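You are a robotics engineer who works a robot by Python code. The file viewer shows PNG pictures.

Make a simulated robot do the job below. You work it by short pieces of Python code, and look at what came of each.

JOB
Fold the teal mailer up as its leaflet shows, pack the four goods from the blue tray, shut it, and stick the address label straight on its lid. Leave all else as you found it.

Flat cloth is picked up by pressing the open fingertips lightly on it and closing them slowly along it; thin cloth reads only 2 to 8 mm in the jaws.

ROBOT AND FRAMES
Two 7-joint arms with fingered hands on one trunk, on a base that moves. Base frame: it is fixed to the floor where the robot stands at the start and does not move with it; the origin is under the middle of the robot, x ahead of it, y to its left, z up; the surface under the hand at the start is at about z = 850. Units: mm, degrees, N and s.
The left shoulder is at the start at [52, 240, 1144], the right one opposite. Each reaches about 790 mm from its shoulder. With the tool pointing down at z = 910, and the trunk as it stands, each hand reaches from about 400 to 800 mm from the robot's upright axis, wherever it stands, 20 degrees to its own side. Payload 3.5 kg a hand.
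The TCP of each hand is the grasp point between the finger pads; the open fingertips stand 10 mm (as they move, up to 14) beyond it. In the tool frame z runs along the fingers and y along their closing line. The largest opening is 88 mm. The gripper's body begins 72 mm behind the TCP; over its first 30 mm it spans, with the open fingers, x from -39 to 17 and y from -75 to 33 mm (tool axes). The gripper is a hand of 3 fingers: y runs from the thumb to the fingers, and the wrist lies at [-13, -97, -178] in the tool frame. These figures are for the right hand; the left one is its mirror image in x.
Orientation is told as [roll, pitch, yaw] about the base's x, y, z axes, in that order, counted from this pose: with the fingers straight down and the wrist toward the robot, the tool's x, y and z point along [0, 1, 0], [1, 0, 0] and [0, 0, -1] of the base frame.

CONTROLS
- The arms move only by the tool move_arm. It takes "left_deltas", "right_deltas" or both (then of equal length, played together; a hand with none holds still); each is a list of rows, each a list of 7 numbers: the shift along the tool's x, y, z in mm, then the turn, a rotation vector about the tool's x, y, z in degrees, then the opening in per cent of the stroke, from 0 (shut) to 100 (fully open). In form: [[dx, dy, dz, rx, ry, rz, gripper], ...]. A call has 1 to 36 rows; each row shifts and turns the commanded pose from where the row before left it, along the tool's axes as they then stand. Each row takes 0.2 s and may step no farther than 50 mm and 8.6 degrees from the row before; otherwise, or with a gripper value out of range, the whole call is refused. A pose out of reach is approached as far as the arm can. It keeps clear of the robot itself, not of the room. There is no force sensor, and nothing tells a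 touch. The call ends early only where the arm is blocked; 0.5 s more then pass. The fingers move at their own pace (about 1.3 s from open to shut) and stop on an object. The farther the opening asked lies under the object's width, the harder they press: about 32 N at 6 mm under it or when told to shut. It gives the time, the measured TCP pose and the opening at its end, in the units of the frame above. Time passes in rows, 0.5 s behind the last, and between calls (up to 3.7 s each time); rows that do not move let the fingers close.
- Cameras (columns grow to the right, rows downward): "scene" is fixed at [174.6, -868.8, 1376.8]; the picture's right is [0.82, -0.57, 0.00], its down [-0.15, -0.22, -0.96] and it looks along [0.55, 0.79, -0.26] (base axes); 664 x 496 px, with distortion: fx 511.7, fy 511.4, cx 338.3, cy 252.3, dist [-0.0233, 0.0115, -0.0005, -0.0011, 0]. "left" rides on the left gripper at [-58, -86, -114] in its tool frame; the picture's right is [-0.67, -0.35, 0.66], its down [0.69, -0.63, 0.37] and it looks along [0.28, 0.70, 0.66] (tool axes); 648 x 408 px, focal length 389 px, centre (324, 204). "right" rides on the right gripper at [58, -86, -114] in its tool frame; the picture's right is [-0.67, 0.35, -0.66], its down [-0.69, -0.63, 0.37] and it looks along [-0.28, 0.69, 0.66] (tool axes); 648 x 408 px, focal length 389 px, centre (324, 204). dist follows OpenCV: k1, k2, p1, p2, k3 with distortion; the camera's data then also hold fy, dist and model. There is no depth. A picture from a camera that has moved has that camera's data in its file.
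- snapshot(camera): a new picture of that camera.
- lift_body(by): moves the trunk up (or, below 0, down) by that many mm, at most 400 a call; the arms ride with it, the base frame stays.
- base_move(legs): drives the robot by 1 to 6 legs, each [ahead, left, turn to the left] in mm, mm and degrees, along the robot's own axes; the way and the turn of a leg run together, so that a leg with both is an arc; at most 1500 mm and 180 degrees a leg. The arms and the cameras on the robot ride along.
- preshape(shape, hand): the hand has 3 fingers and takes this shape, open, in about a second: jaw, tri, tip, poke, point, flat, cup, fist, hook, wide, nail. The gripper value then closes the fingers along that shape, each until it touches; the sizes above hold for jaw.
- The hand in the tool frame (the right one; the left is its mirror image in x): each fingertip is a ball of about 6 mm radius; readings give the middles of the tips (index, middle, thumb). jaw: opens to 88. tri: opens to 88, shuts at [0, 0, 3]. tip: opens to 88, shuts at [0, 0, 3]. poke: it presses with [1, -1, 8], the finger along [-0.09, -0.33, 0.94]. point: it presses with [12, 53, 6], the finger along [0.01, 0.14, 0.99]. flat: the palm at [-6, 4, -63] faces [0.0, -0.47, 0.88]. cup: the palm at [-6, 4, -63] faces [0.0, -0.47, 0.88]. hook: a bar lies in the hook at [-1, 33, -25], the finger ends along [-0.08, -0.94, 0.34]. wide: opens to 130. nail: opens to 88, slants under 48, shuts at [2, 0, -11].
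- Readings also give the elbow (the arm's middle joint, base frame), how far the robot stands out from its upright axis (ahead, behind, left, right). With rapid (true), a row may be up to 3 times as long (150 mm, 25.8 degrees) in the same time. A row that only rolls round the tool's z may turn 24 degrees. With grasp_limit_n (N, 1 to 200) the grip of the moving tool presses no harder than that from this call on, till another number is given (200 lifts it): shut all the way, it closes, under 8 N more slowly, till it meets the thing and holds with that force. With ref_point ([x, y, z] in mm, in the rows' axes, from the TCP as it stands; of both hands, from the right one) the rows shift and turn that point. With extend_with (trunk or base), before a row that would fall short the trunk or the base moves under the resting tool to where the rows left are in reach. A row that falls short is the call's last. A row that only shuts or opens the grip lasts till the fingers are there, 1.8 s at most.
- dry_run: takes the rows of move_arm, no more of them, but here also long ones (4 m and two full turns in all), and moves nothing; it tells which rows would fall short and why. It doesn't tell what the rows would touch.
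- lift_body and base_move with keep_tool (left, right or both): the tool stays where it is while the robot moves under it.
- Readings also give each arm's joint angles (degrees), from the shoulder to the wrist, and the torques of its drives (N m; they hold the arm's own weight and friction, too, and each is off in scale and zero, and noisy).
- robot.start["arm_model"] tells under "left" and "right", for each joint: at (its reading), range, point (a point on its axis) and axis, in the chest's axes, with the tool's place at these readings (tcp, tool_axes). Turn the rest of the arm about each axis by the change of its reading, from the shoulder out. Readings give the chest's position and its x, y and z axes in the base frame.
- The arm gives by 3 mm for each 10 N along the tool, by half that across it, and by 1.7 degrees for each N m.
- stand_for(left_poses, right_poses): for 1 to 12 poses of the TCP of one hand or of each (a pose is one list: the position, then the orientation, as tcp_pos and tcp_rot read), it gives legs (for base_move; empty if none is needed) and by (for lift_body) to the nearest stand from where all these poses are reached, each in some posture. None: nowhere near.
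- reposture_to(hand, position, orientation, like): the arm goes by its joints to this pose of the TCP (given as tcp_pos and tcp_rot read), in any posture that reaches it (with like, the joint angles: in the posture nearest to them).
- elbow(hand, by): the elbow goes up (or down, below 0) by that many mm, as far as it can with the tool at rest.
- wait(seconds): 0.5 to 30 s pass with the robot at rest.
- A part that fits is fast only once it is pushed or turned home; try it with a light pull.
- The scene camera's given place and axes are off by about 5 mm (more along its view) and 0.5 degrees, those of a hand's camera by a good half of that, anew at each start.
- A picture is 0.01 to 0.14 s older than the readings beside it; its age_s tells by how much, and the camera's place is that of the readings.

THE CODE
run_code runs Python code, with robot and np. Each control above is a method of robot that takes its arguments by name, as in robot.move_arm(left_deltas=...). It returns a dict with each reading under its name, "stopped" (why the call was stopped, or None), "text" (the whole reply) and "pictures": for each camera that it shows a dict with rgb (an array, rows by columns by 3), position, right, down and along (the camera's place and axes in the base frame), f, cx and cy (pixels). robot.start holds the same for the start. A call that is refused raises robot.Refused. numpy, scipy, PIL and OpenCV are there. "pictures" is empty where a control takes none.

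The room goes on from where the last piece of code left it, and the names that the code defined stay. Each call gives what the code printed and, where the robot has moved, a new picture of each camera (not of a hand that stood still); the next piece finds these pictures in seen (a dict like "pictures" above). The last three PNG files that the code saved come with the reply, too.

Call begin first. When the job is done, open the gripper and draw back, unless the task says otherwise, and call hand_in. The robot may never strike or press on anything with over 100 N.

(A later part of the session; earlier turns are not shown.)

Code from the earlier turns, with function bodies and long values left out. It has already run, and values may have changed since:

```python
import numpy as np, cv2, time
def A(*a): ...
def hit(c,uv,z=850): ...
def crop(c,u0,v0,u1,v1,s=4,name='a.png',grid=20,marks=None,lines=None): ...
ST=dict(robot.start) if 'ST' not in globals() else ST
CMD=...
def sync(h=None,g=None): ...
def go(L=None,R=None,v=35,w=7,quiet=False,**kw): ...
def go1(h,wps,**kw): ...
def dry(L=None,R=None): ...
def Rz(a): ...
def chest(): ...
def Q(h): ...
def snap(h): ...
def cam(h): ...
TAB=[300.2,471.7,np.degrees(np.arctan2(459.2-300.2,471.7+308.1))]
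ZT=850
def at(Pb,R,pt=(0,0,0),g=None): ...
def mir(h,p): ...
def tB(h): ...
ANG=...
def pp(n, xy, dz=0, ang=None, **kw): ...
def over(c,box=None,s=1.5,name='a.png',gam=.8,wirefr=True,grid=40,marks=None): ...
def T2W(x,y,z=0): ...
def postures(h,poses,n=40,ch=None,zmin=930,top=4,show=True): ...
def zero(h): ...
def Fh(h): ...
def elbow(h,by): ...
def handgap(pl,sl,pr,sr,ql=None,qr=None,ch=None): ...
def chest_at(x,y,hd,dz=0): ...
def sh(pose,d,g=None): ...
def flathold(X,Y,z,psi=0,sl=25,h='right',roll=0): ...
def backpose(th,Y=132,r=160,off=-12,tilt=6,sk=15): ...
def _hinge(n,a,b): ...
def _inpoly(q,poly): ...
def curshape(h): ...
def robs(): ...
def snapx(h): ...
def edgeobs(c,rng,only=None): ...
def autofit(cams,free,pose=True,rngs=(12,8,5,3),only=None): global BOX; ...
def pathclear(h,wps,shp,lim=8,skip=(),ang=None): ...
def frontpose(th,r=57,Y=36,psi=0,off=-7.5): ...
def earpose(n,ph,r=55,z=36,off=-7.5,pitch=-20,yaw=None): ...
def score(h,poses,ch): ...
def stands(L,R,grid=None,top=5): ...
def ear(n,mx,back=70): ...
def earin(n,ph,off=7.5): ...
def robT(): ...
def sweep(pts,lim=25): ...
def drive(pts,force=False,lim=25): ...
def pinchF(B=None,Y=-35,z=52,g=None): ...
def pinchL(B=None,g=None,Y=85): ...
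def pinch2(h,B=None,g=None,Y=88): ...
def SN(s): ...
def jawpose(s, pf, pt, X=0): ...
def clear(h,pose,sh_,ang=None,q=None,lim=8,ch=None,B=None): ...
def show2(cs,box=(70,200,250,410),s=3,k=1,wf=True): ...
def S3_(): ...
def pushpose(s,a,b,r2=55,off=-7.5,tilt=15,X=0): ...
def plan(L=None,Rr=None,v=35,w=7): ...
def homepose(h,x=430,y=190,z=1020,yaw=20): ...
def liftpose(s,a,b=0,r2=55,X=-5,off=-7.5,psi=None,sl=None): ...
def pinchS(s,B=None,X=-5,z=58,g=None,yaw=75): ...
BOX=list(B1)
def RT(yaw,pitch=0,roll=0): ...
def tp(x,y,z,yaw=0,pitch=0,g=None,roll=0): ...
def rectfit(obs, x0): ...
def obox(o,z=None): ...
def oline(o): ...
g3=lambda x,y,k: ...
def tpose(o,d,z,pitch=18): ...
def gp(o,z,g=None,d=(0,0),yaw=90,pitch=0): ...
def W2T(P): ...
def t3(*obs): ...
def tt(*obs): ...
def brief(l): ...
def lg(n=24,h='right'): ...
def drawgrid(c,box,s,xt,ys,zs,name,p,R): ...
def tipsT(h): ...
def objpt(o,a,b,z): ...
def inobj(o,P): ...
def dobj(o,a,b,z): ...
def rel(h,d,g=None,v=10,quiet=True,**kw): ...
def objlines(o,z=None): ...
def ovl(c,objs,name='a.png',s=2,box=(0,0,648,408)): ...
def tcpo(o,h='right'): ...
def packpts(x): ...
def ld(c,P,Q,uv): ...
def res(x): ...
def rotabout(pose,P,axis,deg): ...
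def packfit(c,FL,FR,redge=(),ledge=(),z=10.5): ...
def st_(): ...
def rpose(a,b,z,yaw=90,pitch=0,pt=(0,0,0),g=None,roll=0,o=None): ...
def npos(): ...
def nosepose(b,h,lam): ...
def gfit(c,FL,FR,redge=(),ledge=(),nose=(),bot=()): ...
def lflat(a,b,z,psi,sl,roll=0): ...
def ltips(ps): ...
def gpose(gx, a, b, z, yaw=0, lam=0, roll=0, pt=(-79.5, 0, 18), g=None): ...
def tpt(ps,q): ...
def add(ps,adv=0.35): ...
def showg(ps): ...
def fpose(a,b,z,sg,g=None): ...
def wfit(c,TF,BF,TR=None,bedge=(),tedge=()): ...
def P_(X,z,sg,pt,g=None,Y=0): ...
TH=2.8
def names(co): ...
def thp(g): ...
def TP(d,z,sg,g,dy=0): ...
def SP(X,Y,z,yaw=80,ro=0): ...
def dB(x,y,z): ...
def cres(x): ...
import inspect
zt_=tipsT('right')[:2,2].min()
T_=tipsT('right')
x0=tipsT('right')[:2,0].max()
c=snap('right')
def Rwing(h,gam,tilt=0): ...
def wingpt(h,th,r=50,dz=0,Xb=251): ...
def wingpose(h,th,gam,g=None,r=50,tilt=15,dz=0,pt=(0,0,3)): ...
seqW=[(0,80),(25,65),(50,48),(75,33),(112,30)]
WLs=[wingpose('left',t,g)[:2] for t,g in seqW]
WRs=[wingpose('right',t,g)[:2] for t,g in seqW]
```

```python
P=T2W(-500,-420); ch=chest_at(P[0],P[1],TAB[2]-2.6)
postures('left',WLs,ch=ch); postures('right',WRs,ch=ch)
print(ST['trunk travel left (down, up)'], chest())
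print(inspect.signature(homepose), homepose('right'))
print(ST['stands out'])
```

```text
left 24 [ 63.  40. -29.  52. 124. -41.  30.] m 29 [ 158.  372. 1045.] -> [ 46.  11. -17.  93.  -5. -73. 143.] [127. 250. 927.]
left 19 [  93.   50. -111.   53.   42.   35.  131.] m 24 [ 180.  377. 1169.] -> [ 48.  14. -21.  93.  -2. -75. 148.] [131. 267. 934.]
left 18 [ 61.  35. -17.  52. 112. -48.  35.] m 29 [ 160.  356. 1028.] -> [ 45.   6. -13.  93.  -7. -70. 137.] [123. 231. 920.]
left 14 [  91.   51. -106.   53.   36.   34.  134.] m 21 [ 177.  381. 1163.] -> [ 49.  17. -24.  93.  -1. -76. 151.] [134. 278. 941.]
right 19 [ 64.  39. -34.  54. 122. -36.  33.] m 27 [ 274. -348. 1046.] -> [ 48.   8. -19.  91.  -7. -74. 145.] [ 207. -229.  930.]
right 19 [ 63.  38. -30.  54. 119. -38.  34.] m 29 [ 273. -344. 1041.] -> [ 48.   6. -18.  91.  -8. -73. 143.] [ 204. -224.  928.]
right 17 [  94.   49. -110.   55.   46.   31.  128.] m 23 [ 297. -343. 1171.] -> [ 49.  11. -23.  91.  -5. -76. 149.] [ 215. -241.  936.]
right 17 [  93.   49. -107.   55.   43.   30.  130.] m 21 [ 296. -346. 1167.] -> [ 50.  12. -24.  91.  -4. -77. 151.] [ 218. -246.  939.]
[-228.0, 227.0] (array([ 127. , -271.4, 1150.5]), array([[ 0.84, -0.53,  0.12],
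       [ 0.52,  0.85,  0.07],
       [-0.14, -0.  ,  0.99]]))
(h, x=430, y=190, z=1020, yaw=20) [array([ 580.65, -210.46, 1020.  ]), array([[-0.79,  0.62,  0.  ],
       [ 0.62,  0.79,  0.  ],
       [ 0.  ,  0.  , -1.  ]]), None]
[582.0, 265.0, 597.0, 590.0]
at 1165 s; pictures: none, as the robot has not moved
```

```python
hr=homepose('right',450,260,1080,30); hl=homepose('left',450,260,1080,30)
print(pathclear('right',[hr],30), pathclear('left',[hl],35))
go(L=[hl],R=[hr])
elbow('left',-150); elbow('right',-120)
print(Q('left'),Q('right'),ST['left_elbow'],ST['right_elbow'])
print(sweep([(-500,-697,20),(-500,-420,-2.6)],25))
```

```text
({}, 'margin 21') ({}, 'margin 21')
left t 1167.0 [ 357.9  183.2 1079.6] [0.3 0.3 2. ] err [-1.24  1.44 -0.4 ] [ 0.29  0.31 -0.  ] w 30.0 q [ 68  96 -42 124 115 -72  42] el [ -18  245 1221]
right t 1167.0 [ 634.9 -259.6 1079.5] [-0.6  0.3 61.8] err [ 0.2  -0.37 -0.5 ] [-0.55 -0.39 -0.2 ] w 25.7 q [ 65  93 -38 124 114 -76  44] el [ 530 -625 1211]
left t 1168.4 [ 356.3  183.6 1080.7] [-0.2  0.   2. ] err [-2.84  1.84  0.7 ] [-0.2  -0.01 -0.  ] w 30.1 q [  45   64    0  123  118 -118   59] el [  49  252 1072]
right t 1169.7 [ 635.4 -260.4 1078.5] [-0.1  0.4 61.9] err [ 0.7  -1.17 -1.5 ] [-0.4  0.1 -0.1] w 25.7 q [  47   69   -5  123  116 -111   57] el [ 562 -586 1096]
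[  44.9   64.4    0.2  122.6  118.3 -118.2   59.3] [  46.7   68.7   -4.8  122.7  116.4 -111.    57.3] [47.4, 252.7, 1074.0] [562.3, -586.4, 1096.0]
{}
at 1170 s; pictures: scene, right, left
```

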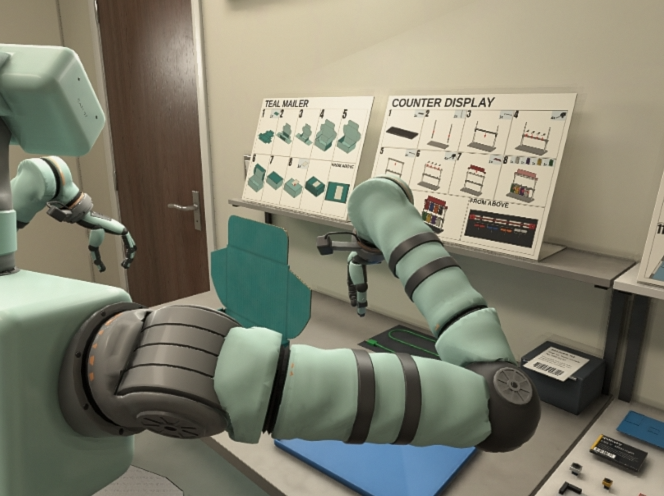

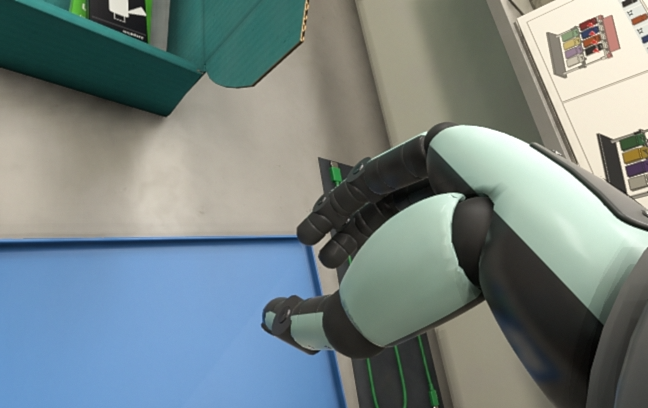

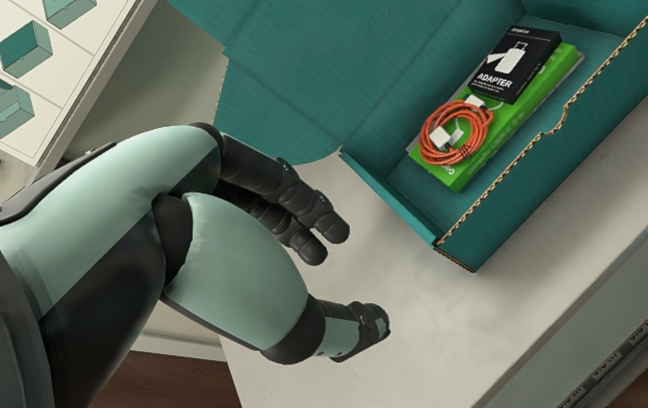

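```python
drive([(-500,-697,-2.6),(-500,-420,-2.6)])
def wingoff(h,th,gam,back,g):
    p=wingpose(h,th,gam,g); return [p[0]-p[1][:,2]*back,p[1],g]
preL=wingoff('left',0,80,70,35); preR=wingoff('right',0,80,70,35)
midL=sh(wingoff('left',0,55,70,35),(-130,10,30)); midR=sh(wingoff('right',0,55,70,35),(-130,-10,30))
print(pathclear('left',[midL,preL],35),pathclear('right',[midR,preR],35))
print(dry([midL,preL],[midR,preR]))
```

```text
robot (table) [-501.12 -423.01   -3.02] [502.0, 256.0, 566.0, 570.0]
({}, 'margin 22') ({}, 'margin 22')
every row is in reach
left fingertips at the last pose, as now bent (base frame): [[592.0, 314.0, 1048.0], [591.0, 317.0, 1034.0], [551.0, 301.0, 1043.0]]
right fingertips at the last pose, as now bent (base frame): [[662.0, -139.0, 1047.0], [661.0, -143.0, 1032.0], [623.0, -140.0, 1042.0]]
at 1175 s; pictures: scene, right, left
```

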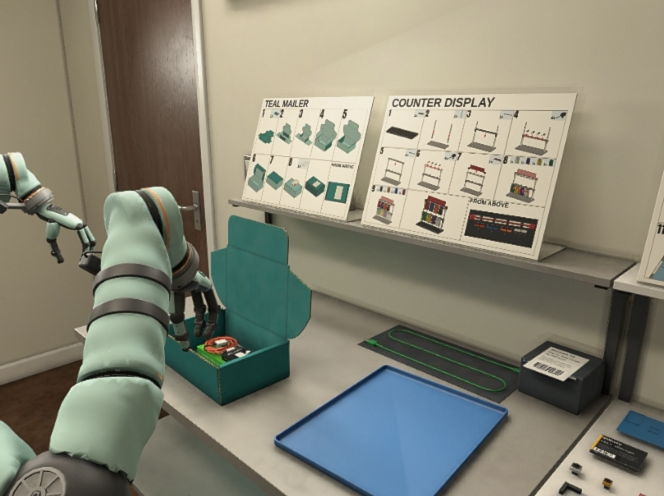

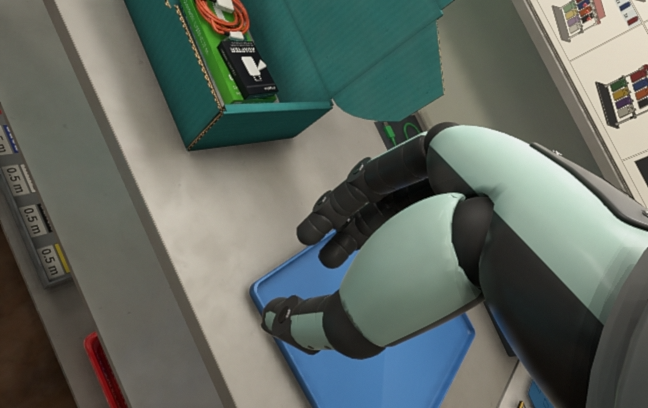

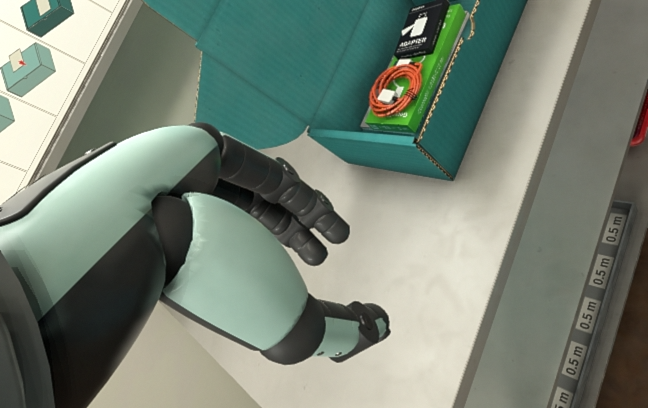

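```python
cams=[cam('left'),cam('right'),cam('scene')]
autofit(cams,['lid','wL','wR','T','F','B'])
print(BOX,{k:round(ANG[k],1) for k in ['F','B','lid','T','wL','wR']})
preL=wingoff('left',0,80,70,35); preR=wingoff('right',0,80,70,35)
go(L=[midL,preL],R=[midR,preR])
cl_,cr_=snap('left'),snap('right')
over(cl_,None,1.5,'a.png'); over(cr_,None,1.5,'b.png')
```

```text
fit [529.3  70.5   9.3] {'lid': (-0.1, 0), 'wL': (0.3, 24), 'wR': (1.2, 26), 'T': (1.8, 25), 'F': (87.0, 26), 'B': (86.2, 0)} n [33, 31, 74] med 0.27
[529.2571069817769, 70.5495497052406, 9.289288163988548] {'F': 87.0, 'B': 86.2, 'lid': -0.1, 'T': 1.8, 'wL': 0.3, 'wR': 1.2}
left t 1179.9 [ 570.1  310.7 1041.9] [-75.   -0.1  19.4] err [ 0.86 -0.2  -0.29] [ 0.03 -0.09  0.11] w 30.1 q [ 59  27  18  53  94 -73  40] el [ 160  333 1013]
right t 1179.9 [ 644.6 -146.1 1042.4] [75.2  0.1 -0.6] err [ 0.87 -1.57  0.21] [0.2  0.1  0.11] w 29.2 q [ 60  28   7  52  99 -66  40] el [ 261 -326 1017]
at 1180 s; pictures: scene, right, left, a.png, b.png
```

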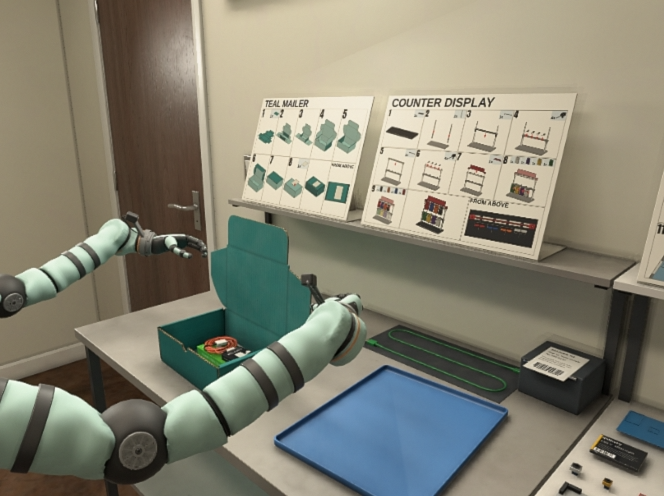

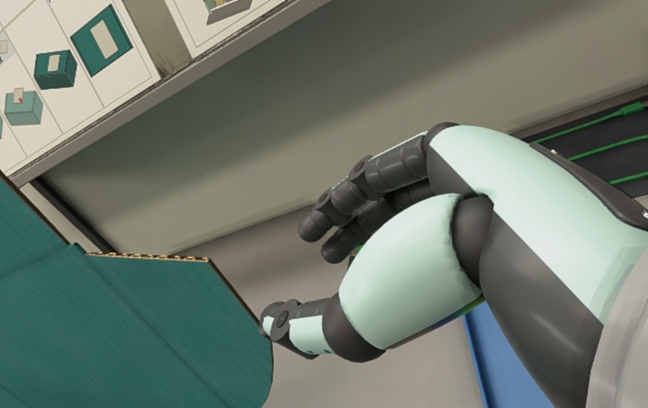

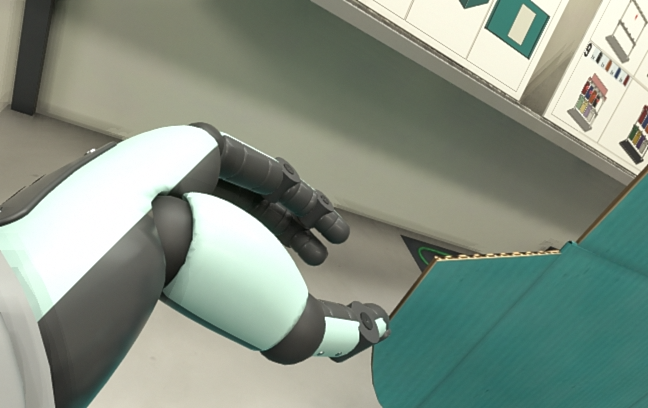

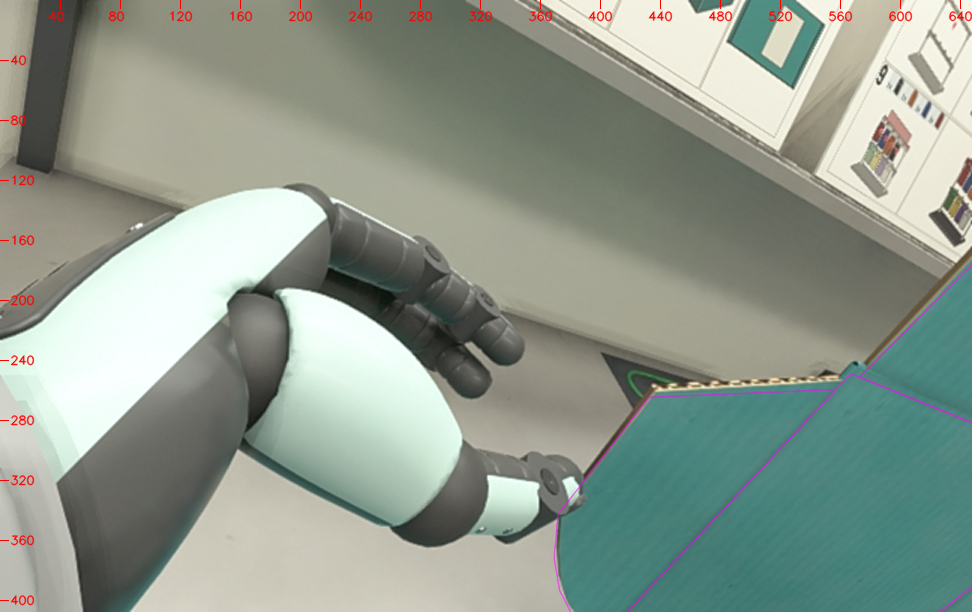

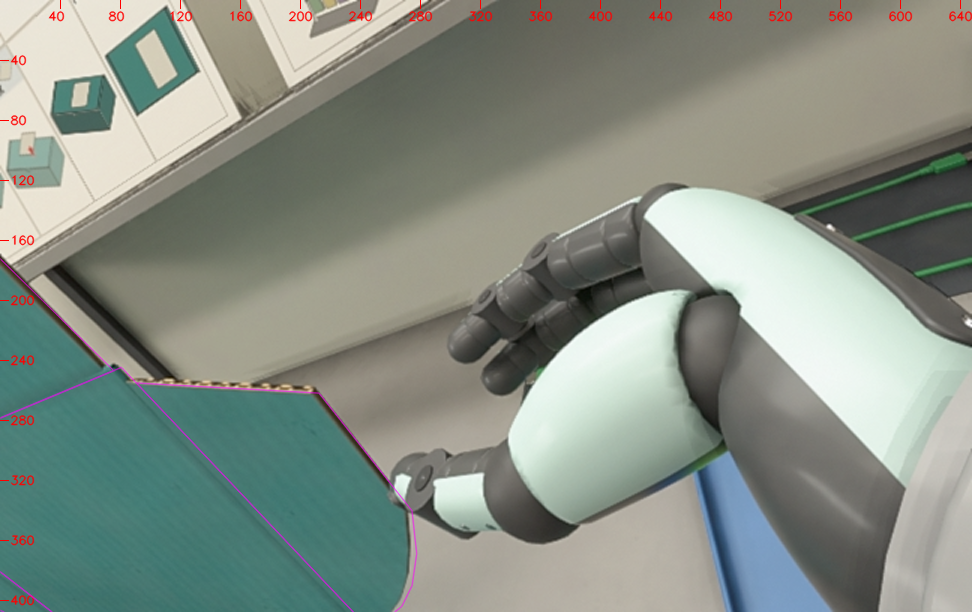

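```python
autofit(cams+[cl_,cr_],['lid','wL','wR','T','F','B'])
tl,tr_=ANG['wL'],ANG['wR']
gl=wingpose('left',tl,80,35,r=52); gr=wingpose('right',tr_,80,35,r=52)
go(L=[sh(gl,(0,45,8)),gl],R=[sh(gr,(0,-45,8)),gr],v=15)
print(tB('left'),tB('right'), wingpt('left',tl,52), wingpt('right',tr_,52))
zero('left'); zero('right')
go(L=[[None,None,12]],R=[[None,None,12]],grasp_limit_n=12,quiet=True)
go(L=[[None,None,0]],R=[[None,None,0]],grasp_limit_n=12)
print(tB('left'),tB('right'),Fh('left'),Fh('right'))
```

```text
fit [529.4  70.6   9.2] {'lid': (-1.4, 0), 'wL': (0.8, 33), 'wR': (2.3, 36), 'T': (4.0, 29), 'F': (87.0, 26), 'B': (86.6, 0)} n [33, 31, 74, 11, 12] med 0.32
left t 1182.3 [ 591.7  247.5 1024.3] [-75.   -0.1  19.4] err [ 0.26 -1.58  0.22] [ 0.03 -0.09  0.16] w 30.1 q [ 59  21  15  54  87 -66  40] el [ 166  300 1002]
right t 1182.3 [ 642.   -79.2 1025.5] [75.2  0.1 -0.6] err [-1.37 -0.1   1.31] [0.2  0.1  0.16] w 29.2 q [ 60  22   3  53  92 -58  40] el [ 261 -295 1006]
[[111.36 163.85 177.9 ]
 [110.63 167.47 164.5 ]
 [ 68.86 157.27 173.65]] [[ 108.35 -165.82  180.05]
 [ 108.54 -168.69  165.16]
 [  66.03 -159.87  173.76]] [ 90.4 163.3 173.3] [  88.97 -163.26  173.42]
left t 1184.7 [ 591.7  247.4 1024.4] [-75.   -0.2  19.4] err [ 0.26 -1.68  0.32] [ 0.07 -0.19  0.16] w 0.3 q [ 59  21  15  54  88 -66  40] el [ 169  301 1003]
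right t 1184.7 [ 641.8  -79.3 1025.5] [75.2  0.2 -0.4] err [-1.57 -0.2   1.31] [0.2  0.2  0.36] w 0.0 q [ 60  22   3  53  92 -58  40] el [ 261 -295 1006]
[[ 95.44 160.58 178.41]
 [ 95.23 164.83 164.95]
 [ 84.01 159.81 174.05]] [[  91.46 -161.9   179.79]
 [  90.71 -167.23  165.28]
 [  79.98 -161.89  174.54]] [-1.8   0.17  0.4 ] [-0.69 -0.52  0.36]
at 1185 s; pictures: scene, right, left
```

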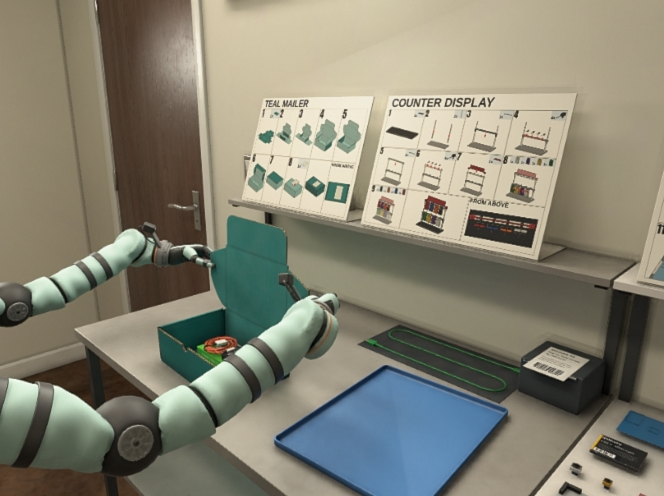

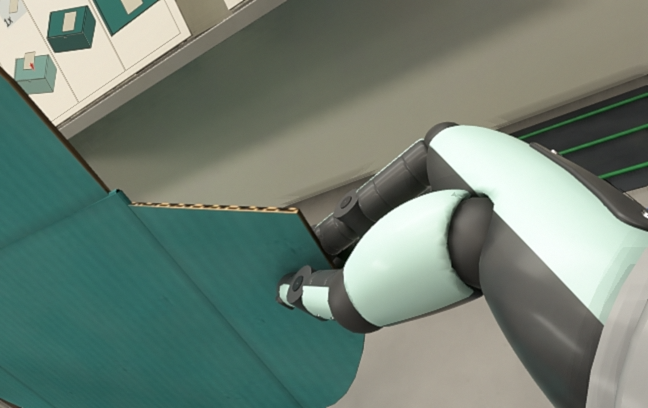

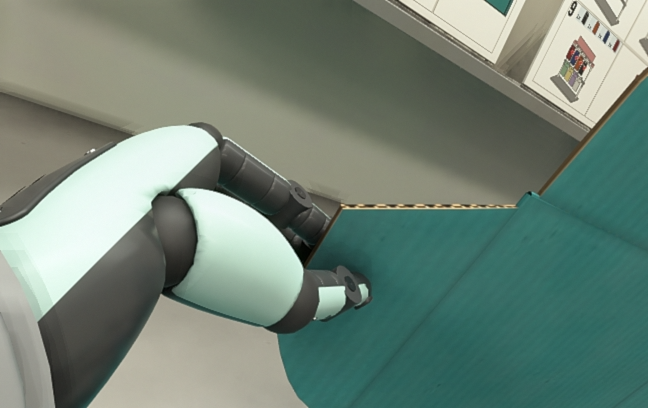

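```python
def arcW(lst,r=51,g=None,v=10,inw=1.5):
    L=[sh(wingpose('left',t,gm,g,r=r),(0,-inw,0),g) for t,gm in lst]; R=[sh(wingpose('right',t,gm,g,r=r),(0,inw,0),g) for t,gm in lst]
    go(L=L,R=R,v=v,w=4)
arcW([(8,74),(16,69),(25,63),(35,57)])
print(tB('left'),tB('right'),Fh('left'),Fh('right'))
ANG['wL']=35; ANG['wR']=35
cl_,cr_,cs_=snap('left'),snap('right'),snap('scene')
over(cl_,None,1.2,'a.png'); over(cr_,None,1.2,'b.png'); over(cs_,(130,190,390,420),3,'c.png')
```

```text
left t 1187.1 [ 563.   233.9 1027.2] [-75.2  -0.2  42.5] err [-1.23  1.55  0.76] [-0.01 -0.28  0.26] w 0.2 q [ 45  11  11  88  44 -57  77] el [117 263 924]
right t 1187.1 [ 612.3  -74.8 1027.8] [ 75.3  -0.1 -23.8] err [-1.38 -3.13  1.36] [ 0.23 -0.21 -0.04] w 2.1 q [ 46  14   2  86  40 -52  85] el [ 207 -279  934]
[[ 65.81 155.41 181.39]
 [ 64.18 158.16 167.75]
 [ 56.13 151.4  176.7 ]] [[  65.83 -156.4   180.38]
 [  64.44 -160.6   169.2 ]
 [  55.76 -153.56  177.97]] [ 0.08  6.51 -0.45] [-4.11 -7.13 -0.44]
at 1187 s; pictures: scene, right, left, a.png, b.png, c.png
```

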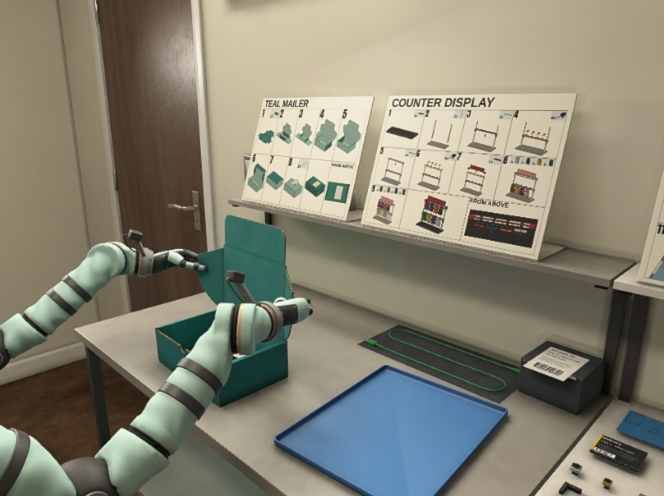

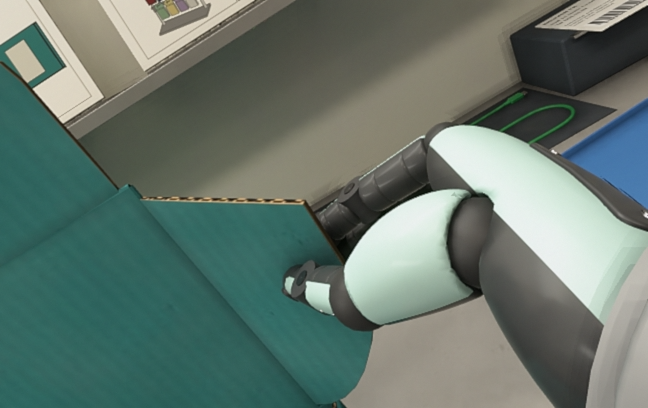

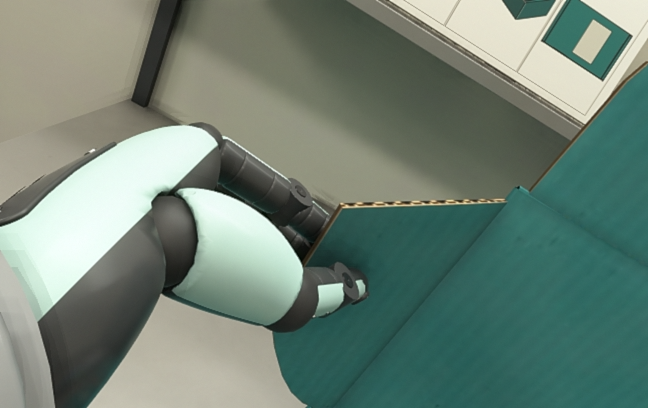

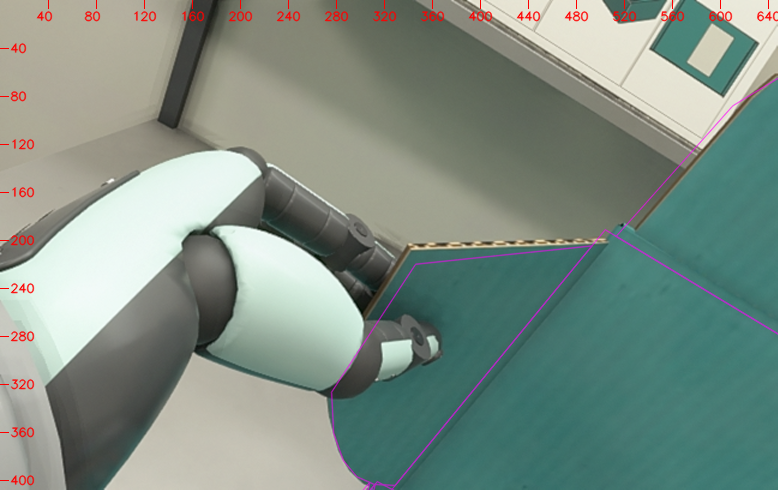

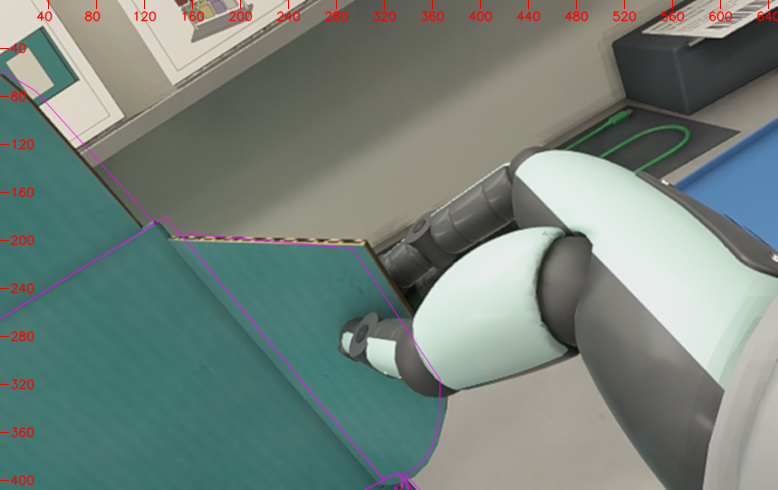

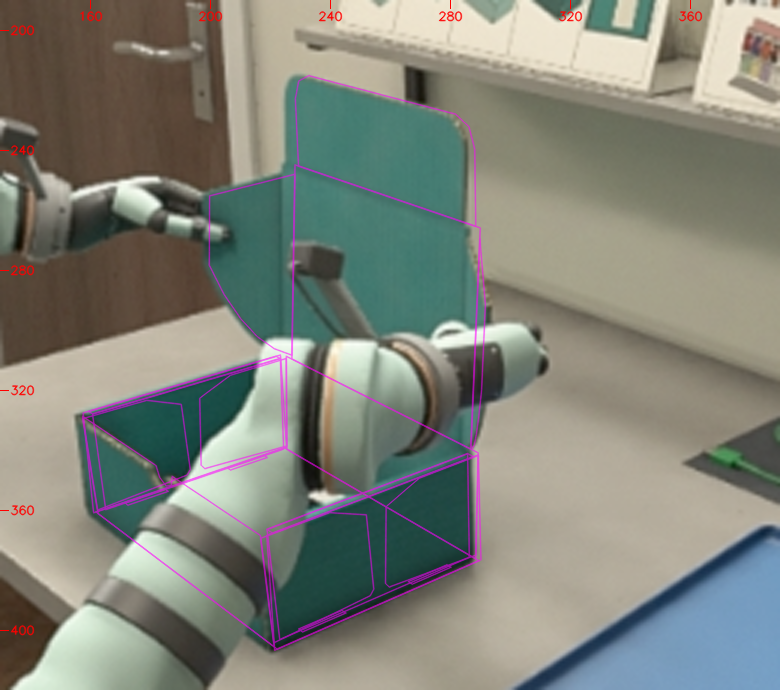

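```python
arcW([(45,51),(55,45),(65,39),(75,33)],inw=3)
print(tB('left'),tB('right'),Fh('left'),Fh('right'))
ANG['wL']=73; ANG['wR']=73
cl_,cr_,cs_=snap('left'),snap('right'),snap('scene')
autofit([cl_,cr_,cs_],['lid','wL','wR','T'])
over(cl_,None,1.2,'a.png'); over(cr_,None,1.2,'b.png'); over(cs_,(130,190,390,420),3,'c.png')
```

```text
left t 1189.2 [ 546.9  199.9 1029.5] [-75.    0.1  66.7] err [-1.77  1.42  1.41] [-0.09  0.04  0.46] w 0.1 q [ 42  -2   1  97  -5 -63 115] el [103 193 907]
right t 1189.2 [ 587.4  -47.1 1028.9] [ 75.3   0.2 -48.2] err [-0.79 -2.62  0.81] [ 0.35 -0.09 -0.44] w 0.6 q [ 44   1  -6  94  -7 -65 125] el [ 177 -212  914]
[[ 45.21 126.13 186.15]
 [ 39.86 128.68 170.02]
 [ 36.38 118.11 180.28]] [[  45.91 -128.57  184.67]
 [  41.03 -129.61  169.67]
 [  36.76 -119.21  180.45]] [4.69 4.26 0.08] [ 6.63 -4.4  -0.3 ]
fit [528.   69.8   9.7] {'lid': (-2.0, 0), 'wL': (73.6, 20), 'wR': (76.3, 18), 'T': (2.0, 29)} n [14, 11, 65] med 0.36
at 1189 s; pictures: scene, right, left, a.png, b.png, c.png
```

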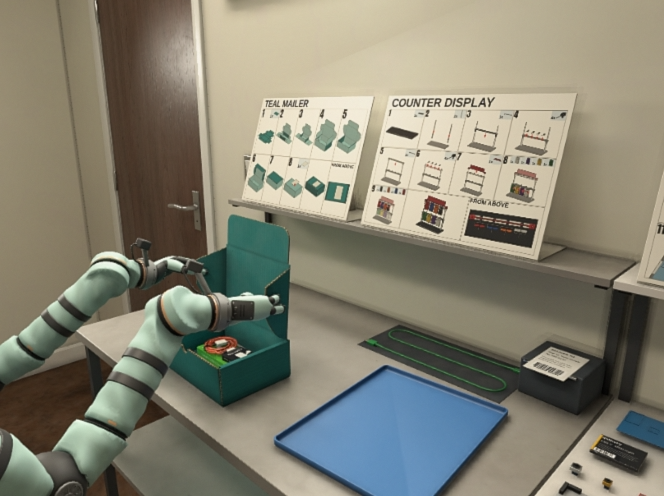

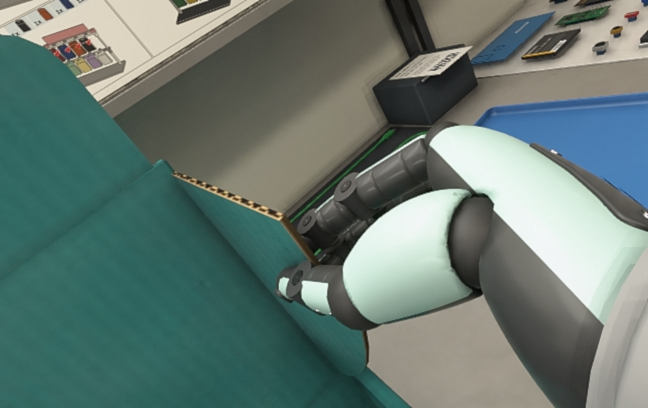

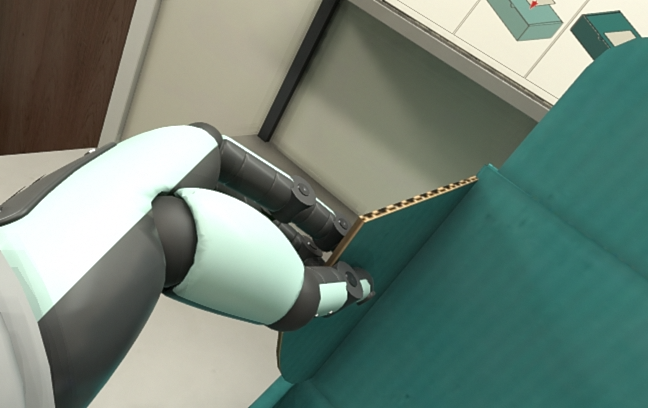

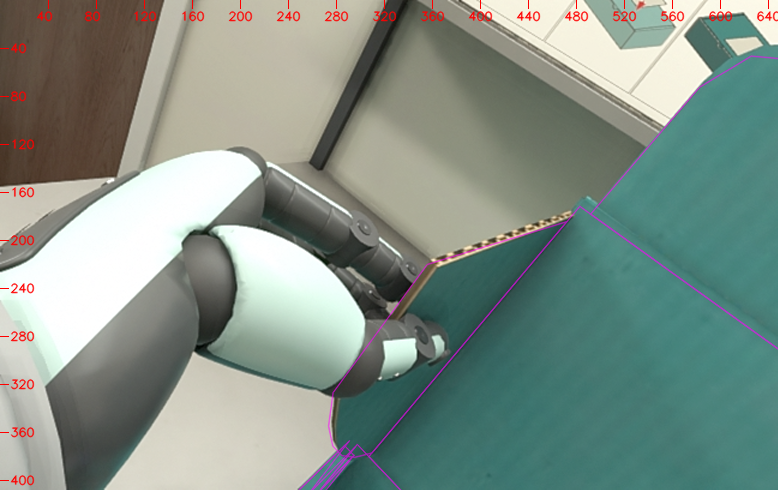

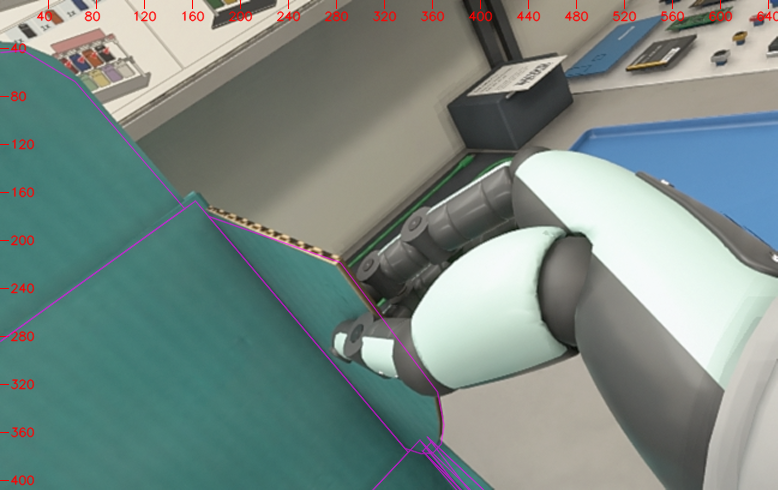

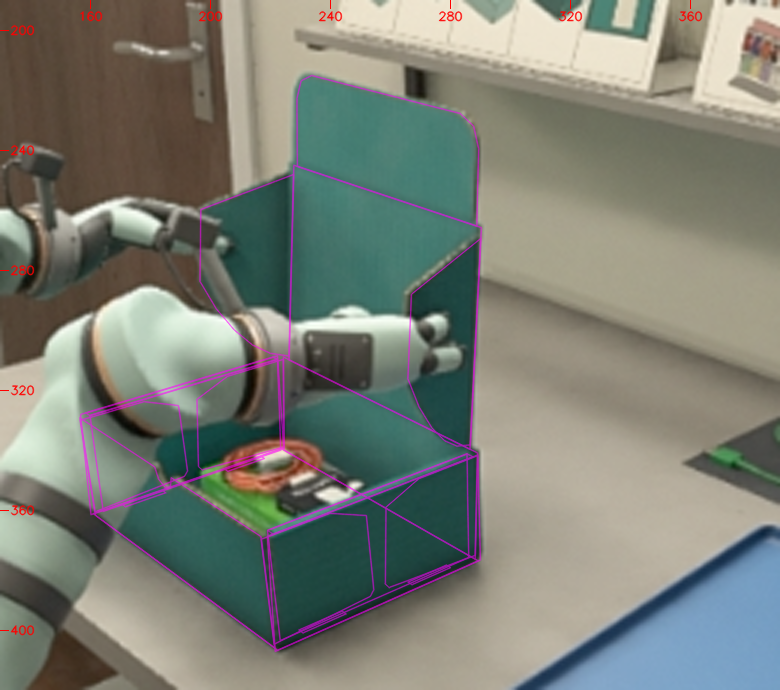

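```python
elbow('left',35); elbow('right',35)
def pushW(h,th,gam=30,g=30,r=49): return wingpose(h,th,gam,g,r=r,dz=-7.4,pt=(mir(h,(-2,0,0))[0],6+0.43*g,3))
def goW(lst,v=8,**k): go(L=[pushW('left',*a) for a in lst],R=[pushW('right',*a) for a in lst],v=v,w=4,**k)
print(handgap(pushW('left',120),30,pushW('right',120),30))
goW([(76,33,10),(76,32,20),(78,30,30)],quiet=True)
goW([(88,),(98,),(106,)])
print(tB('left'),tB('right'))
ANG['wL']=103; ANG['wR']=103
cl_,cr_,cs_=snap('left'),snap('right'),snap('scene')
autofit([cl_,cr_,cs_],['lid','wL','wR','T'])
over(cl_,None,1.2,'a.png'); over(cr_,None,1.2,'b.png'); over(cs_,(130,190,390,420),3,'c.png')
```

```text
left t 1190.3 [ 546.6  199.7 1029.8] [-75.1   0.   66.7] err [-2.07  1.22  1.71] [-0.04 -0.09  0.46] w 0.5 q [ 45  21 -20  98   4 -72 145] el [115 295 936]
right t 1191.4 [ 587.6  -47.1 1028.7] [ 75.3   0.2 -48.2] err [-0.59 -2.62  0.61] [ 0.35 -0.09 -0.44] w 0.0 q [ 49  20 -25  94   3 -74 151] el [ 219 -293  948]
(54, 'cam', 'cam')
left t 1194.8 [ 545.1  164.4 1031. ] [-75.3   0.   69.8] err [1.12 0.84 0.56] [-0.1  -0.28  0.06] w 26.6 q [ 46  14 -22  97  -2 -78 149] el [124 262 933]
right t 1194.8 [ 573.9  -14.1 1030.3] [ 75.    0.2 -50.3] err [-0.45 -0.79 -0.14] [ 0.15  0.13 -0.04] w 26.3 q [ 49  12 -25  93  -3 -78 151] el [ 212 -254  939]
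[[ 46.88 105.73 185.  ]
 [ 42.73 106.39 170.83]
 [ 24.59  71.37 180.29]] [[  44.55 -104.83  185.45]
 [  40.96 -106.15  170.2 ]
 [  21.47  -72.29  179.34]]
fit [522.3  67.7  10.1] {'lid': (-1.6, 0), 'wL': (106.8, 11), 'wR': (110.0, 19), 'T': (2.2, 29)} n [7, 14, 63] med 0.33
at 1195 s; pictures: scene, right, left, a.png, b.png, c.png
```

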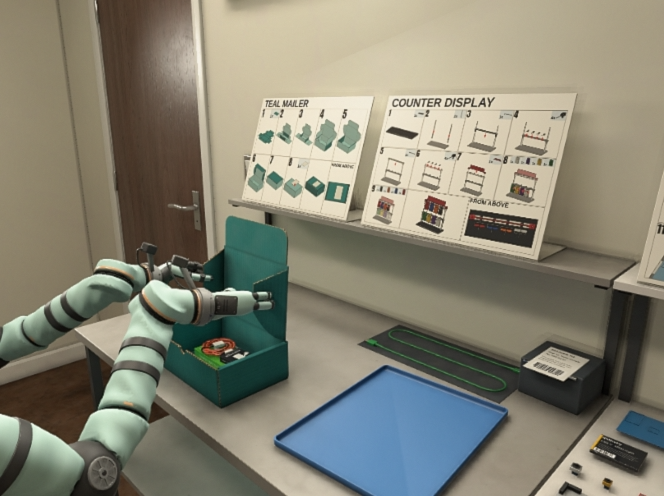

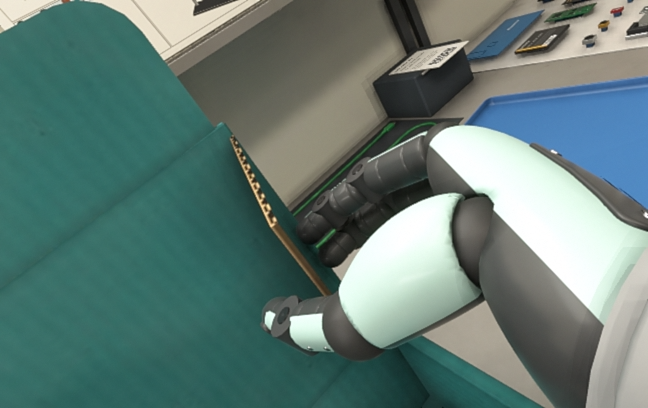

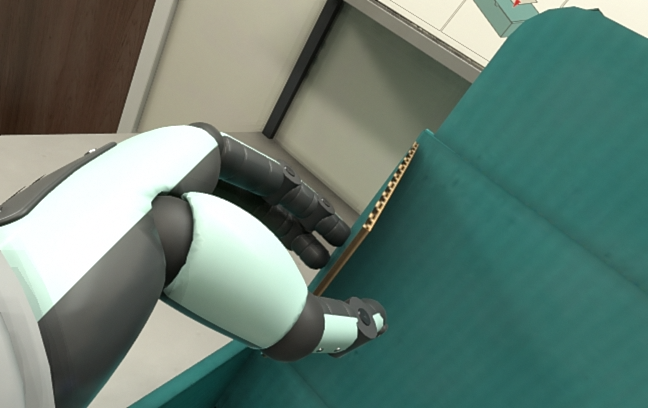

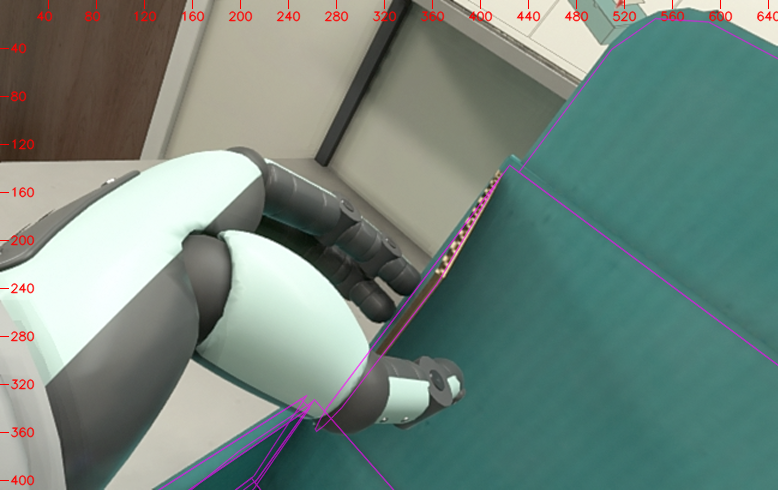

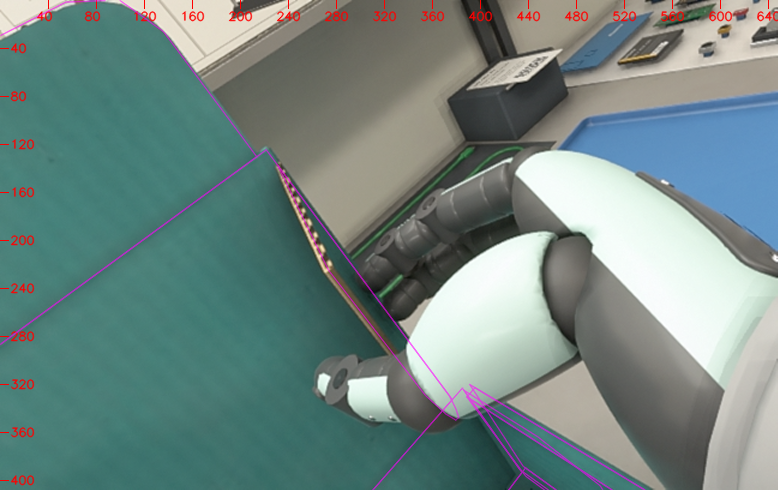

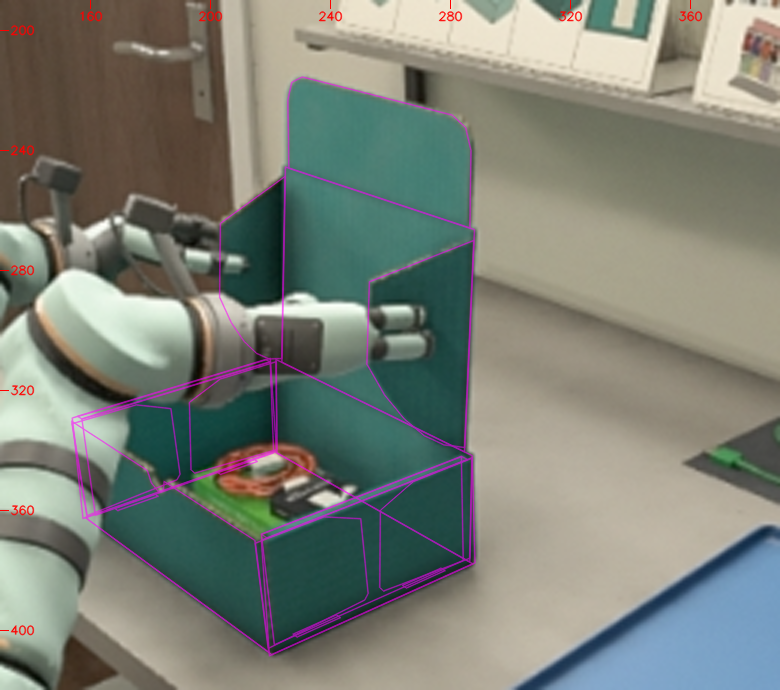

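```python
goW([(98,),(88,),(78,),(68,30,38)])
print(tB('left'),tB('right'))
ANG['wL']=78; ANG['wR']=80
cl_,cr_,cs_=snap('left'),snap('right'),snap('scene')
autofit([cl_,cr_,cs_],['lid','wL','wR','T'])
over(cl_,None,1.2,'a.png'); over(cr_,None,1.2,'b.png'); over(cs_,(130,190,390,420),3,'c.png')
```

```text
left t 1197.2 [ 536.5  189.2 1029.7] [-74.9   0.   70.1] err [-0.14 -1.28  0.07] [ 0.03  0.09 -0.04] w 33.5 q [ 44  17 -20 100   0 -78 148] el [113 282 927]
right t 1197.2 [ 579.2  -42.  1030.7] [ 75.1   0.3 -49.9] err [0.87 0.54 1.07] [ 0.29  0.12 -0.04] w 33.4 q [ 47  15 -23  96   0 -76 148] el [ 206 -272  933]
[[ 50.51 134.73 183.94]
 [ 47.53 136.69 169.98]
 [ 26.02  96.68 179.03]] [[  51.74 -135.44  184.62]
 [  48.52 -137.56  170.94]
 [  26.73  -96.96  179.92]]
fit [521.4  68.    9.8] {'lid': (0.3, 0), 'wL': (68.2, 17), 'wR': (71.6, 19), 'T': (2.5, 30)} n [14, 13, 62] med 0.36
at 1197 s; pictures: scene, right, left, a.png, b.png, c.png
```

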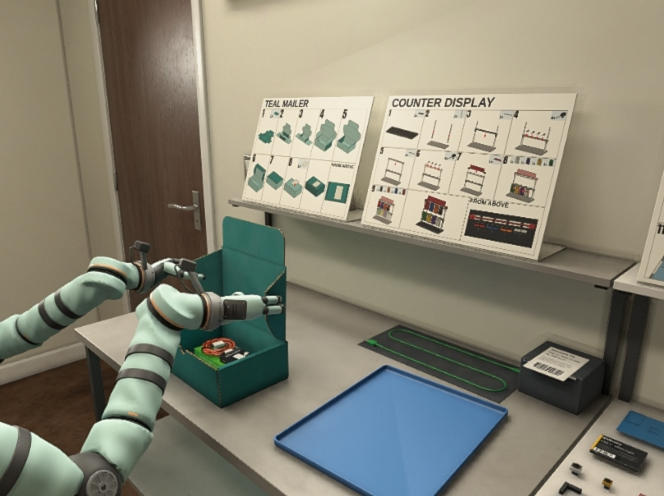

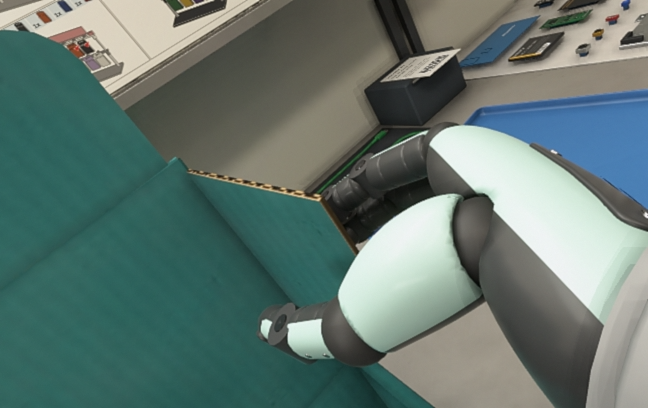

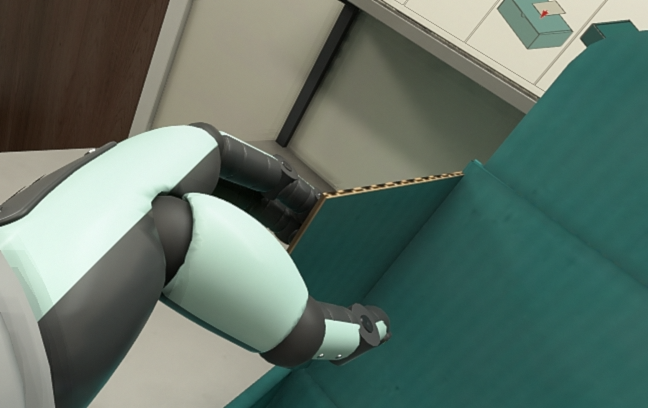

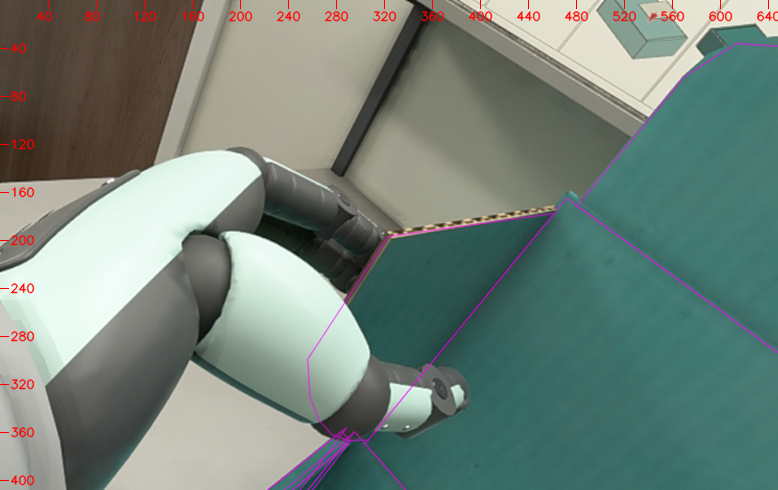

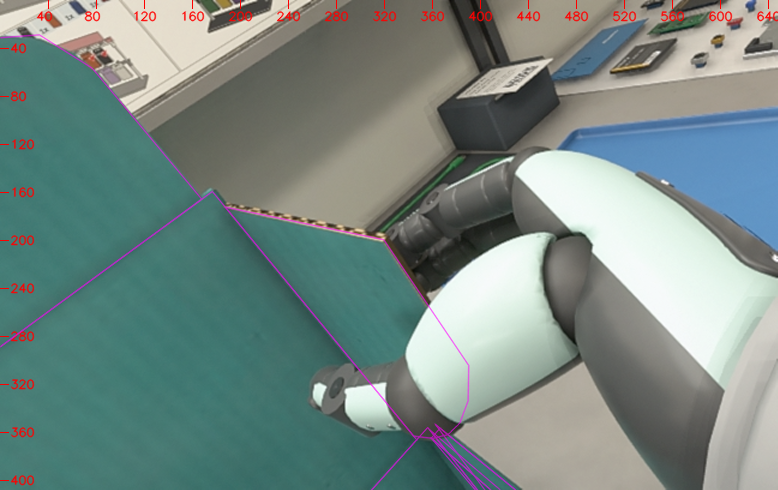

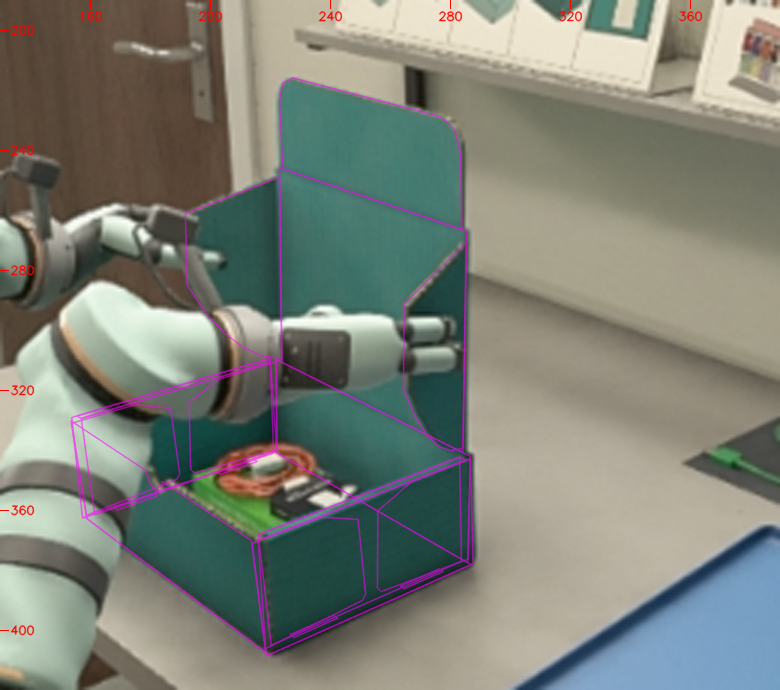

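```python
goW([(60,32,45),(52,34,50)])
print(tB('left'),tB('right'))
ANG['wL']=66; ANG['wR']=68
cl_,cr_,cs_=snap('left'),snap('right'),snap('scene')
autofit([cl_,cr_,cs_],['lid','wL','wR','T'])
for gm in (30,34,38): print(gm,handgap(pushW('left',128,gm,22),22,pushW('right',128,gm,22),22))
```

```text
left t 1197.9 [ 536.   196.  1028.2] [-75.    0.   65.9] err [-0.54 -2.3   0.23] [0.   0.   0.14] w 42.3 q [ 43  21 -20 101   5 -73 145] el [109 300 932]
right t 1197.9 [ 579.1  -50.3 1028.1] [ 75.    0.2 -46.5] err [-0.11 -0.58  0.13] [ 0.14  0.14 -0.26] w 42.1 q [ 46  18 -22  97   4 -72 145] el [ 208 -292  938]
[[ 56.43 143.83 181.55]
 [ 51.98 146.7  168.37]
 [ 22.54 100.1  177.49]] [[  55.24 -146.43  181.74]
 [  52.92 -148.89  168.65]
 [  23.07 -101.88  177.51]]
fit [522.   67.6  10. ] {'lid': (0.1, 0), 'wL': (67.2, 18), 'wR': (71.1, 18), 'T': (3.6, 30)} n [13, 13, 63] med 0.34
30 (48, 'cam', 'cam')
34 (68, 'cam', 'cam')
38 (89, 'cam', 'cam')
at 1198 s; pictures: scene, right, left
```

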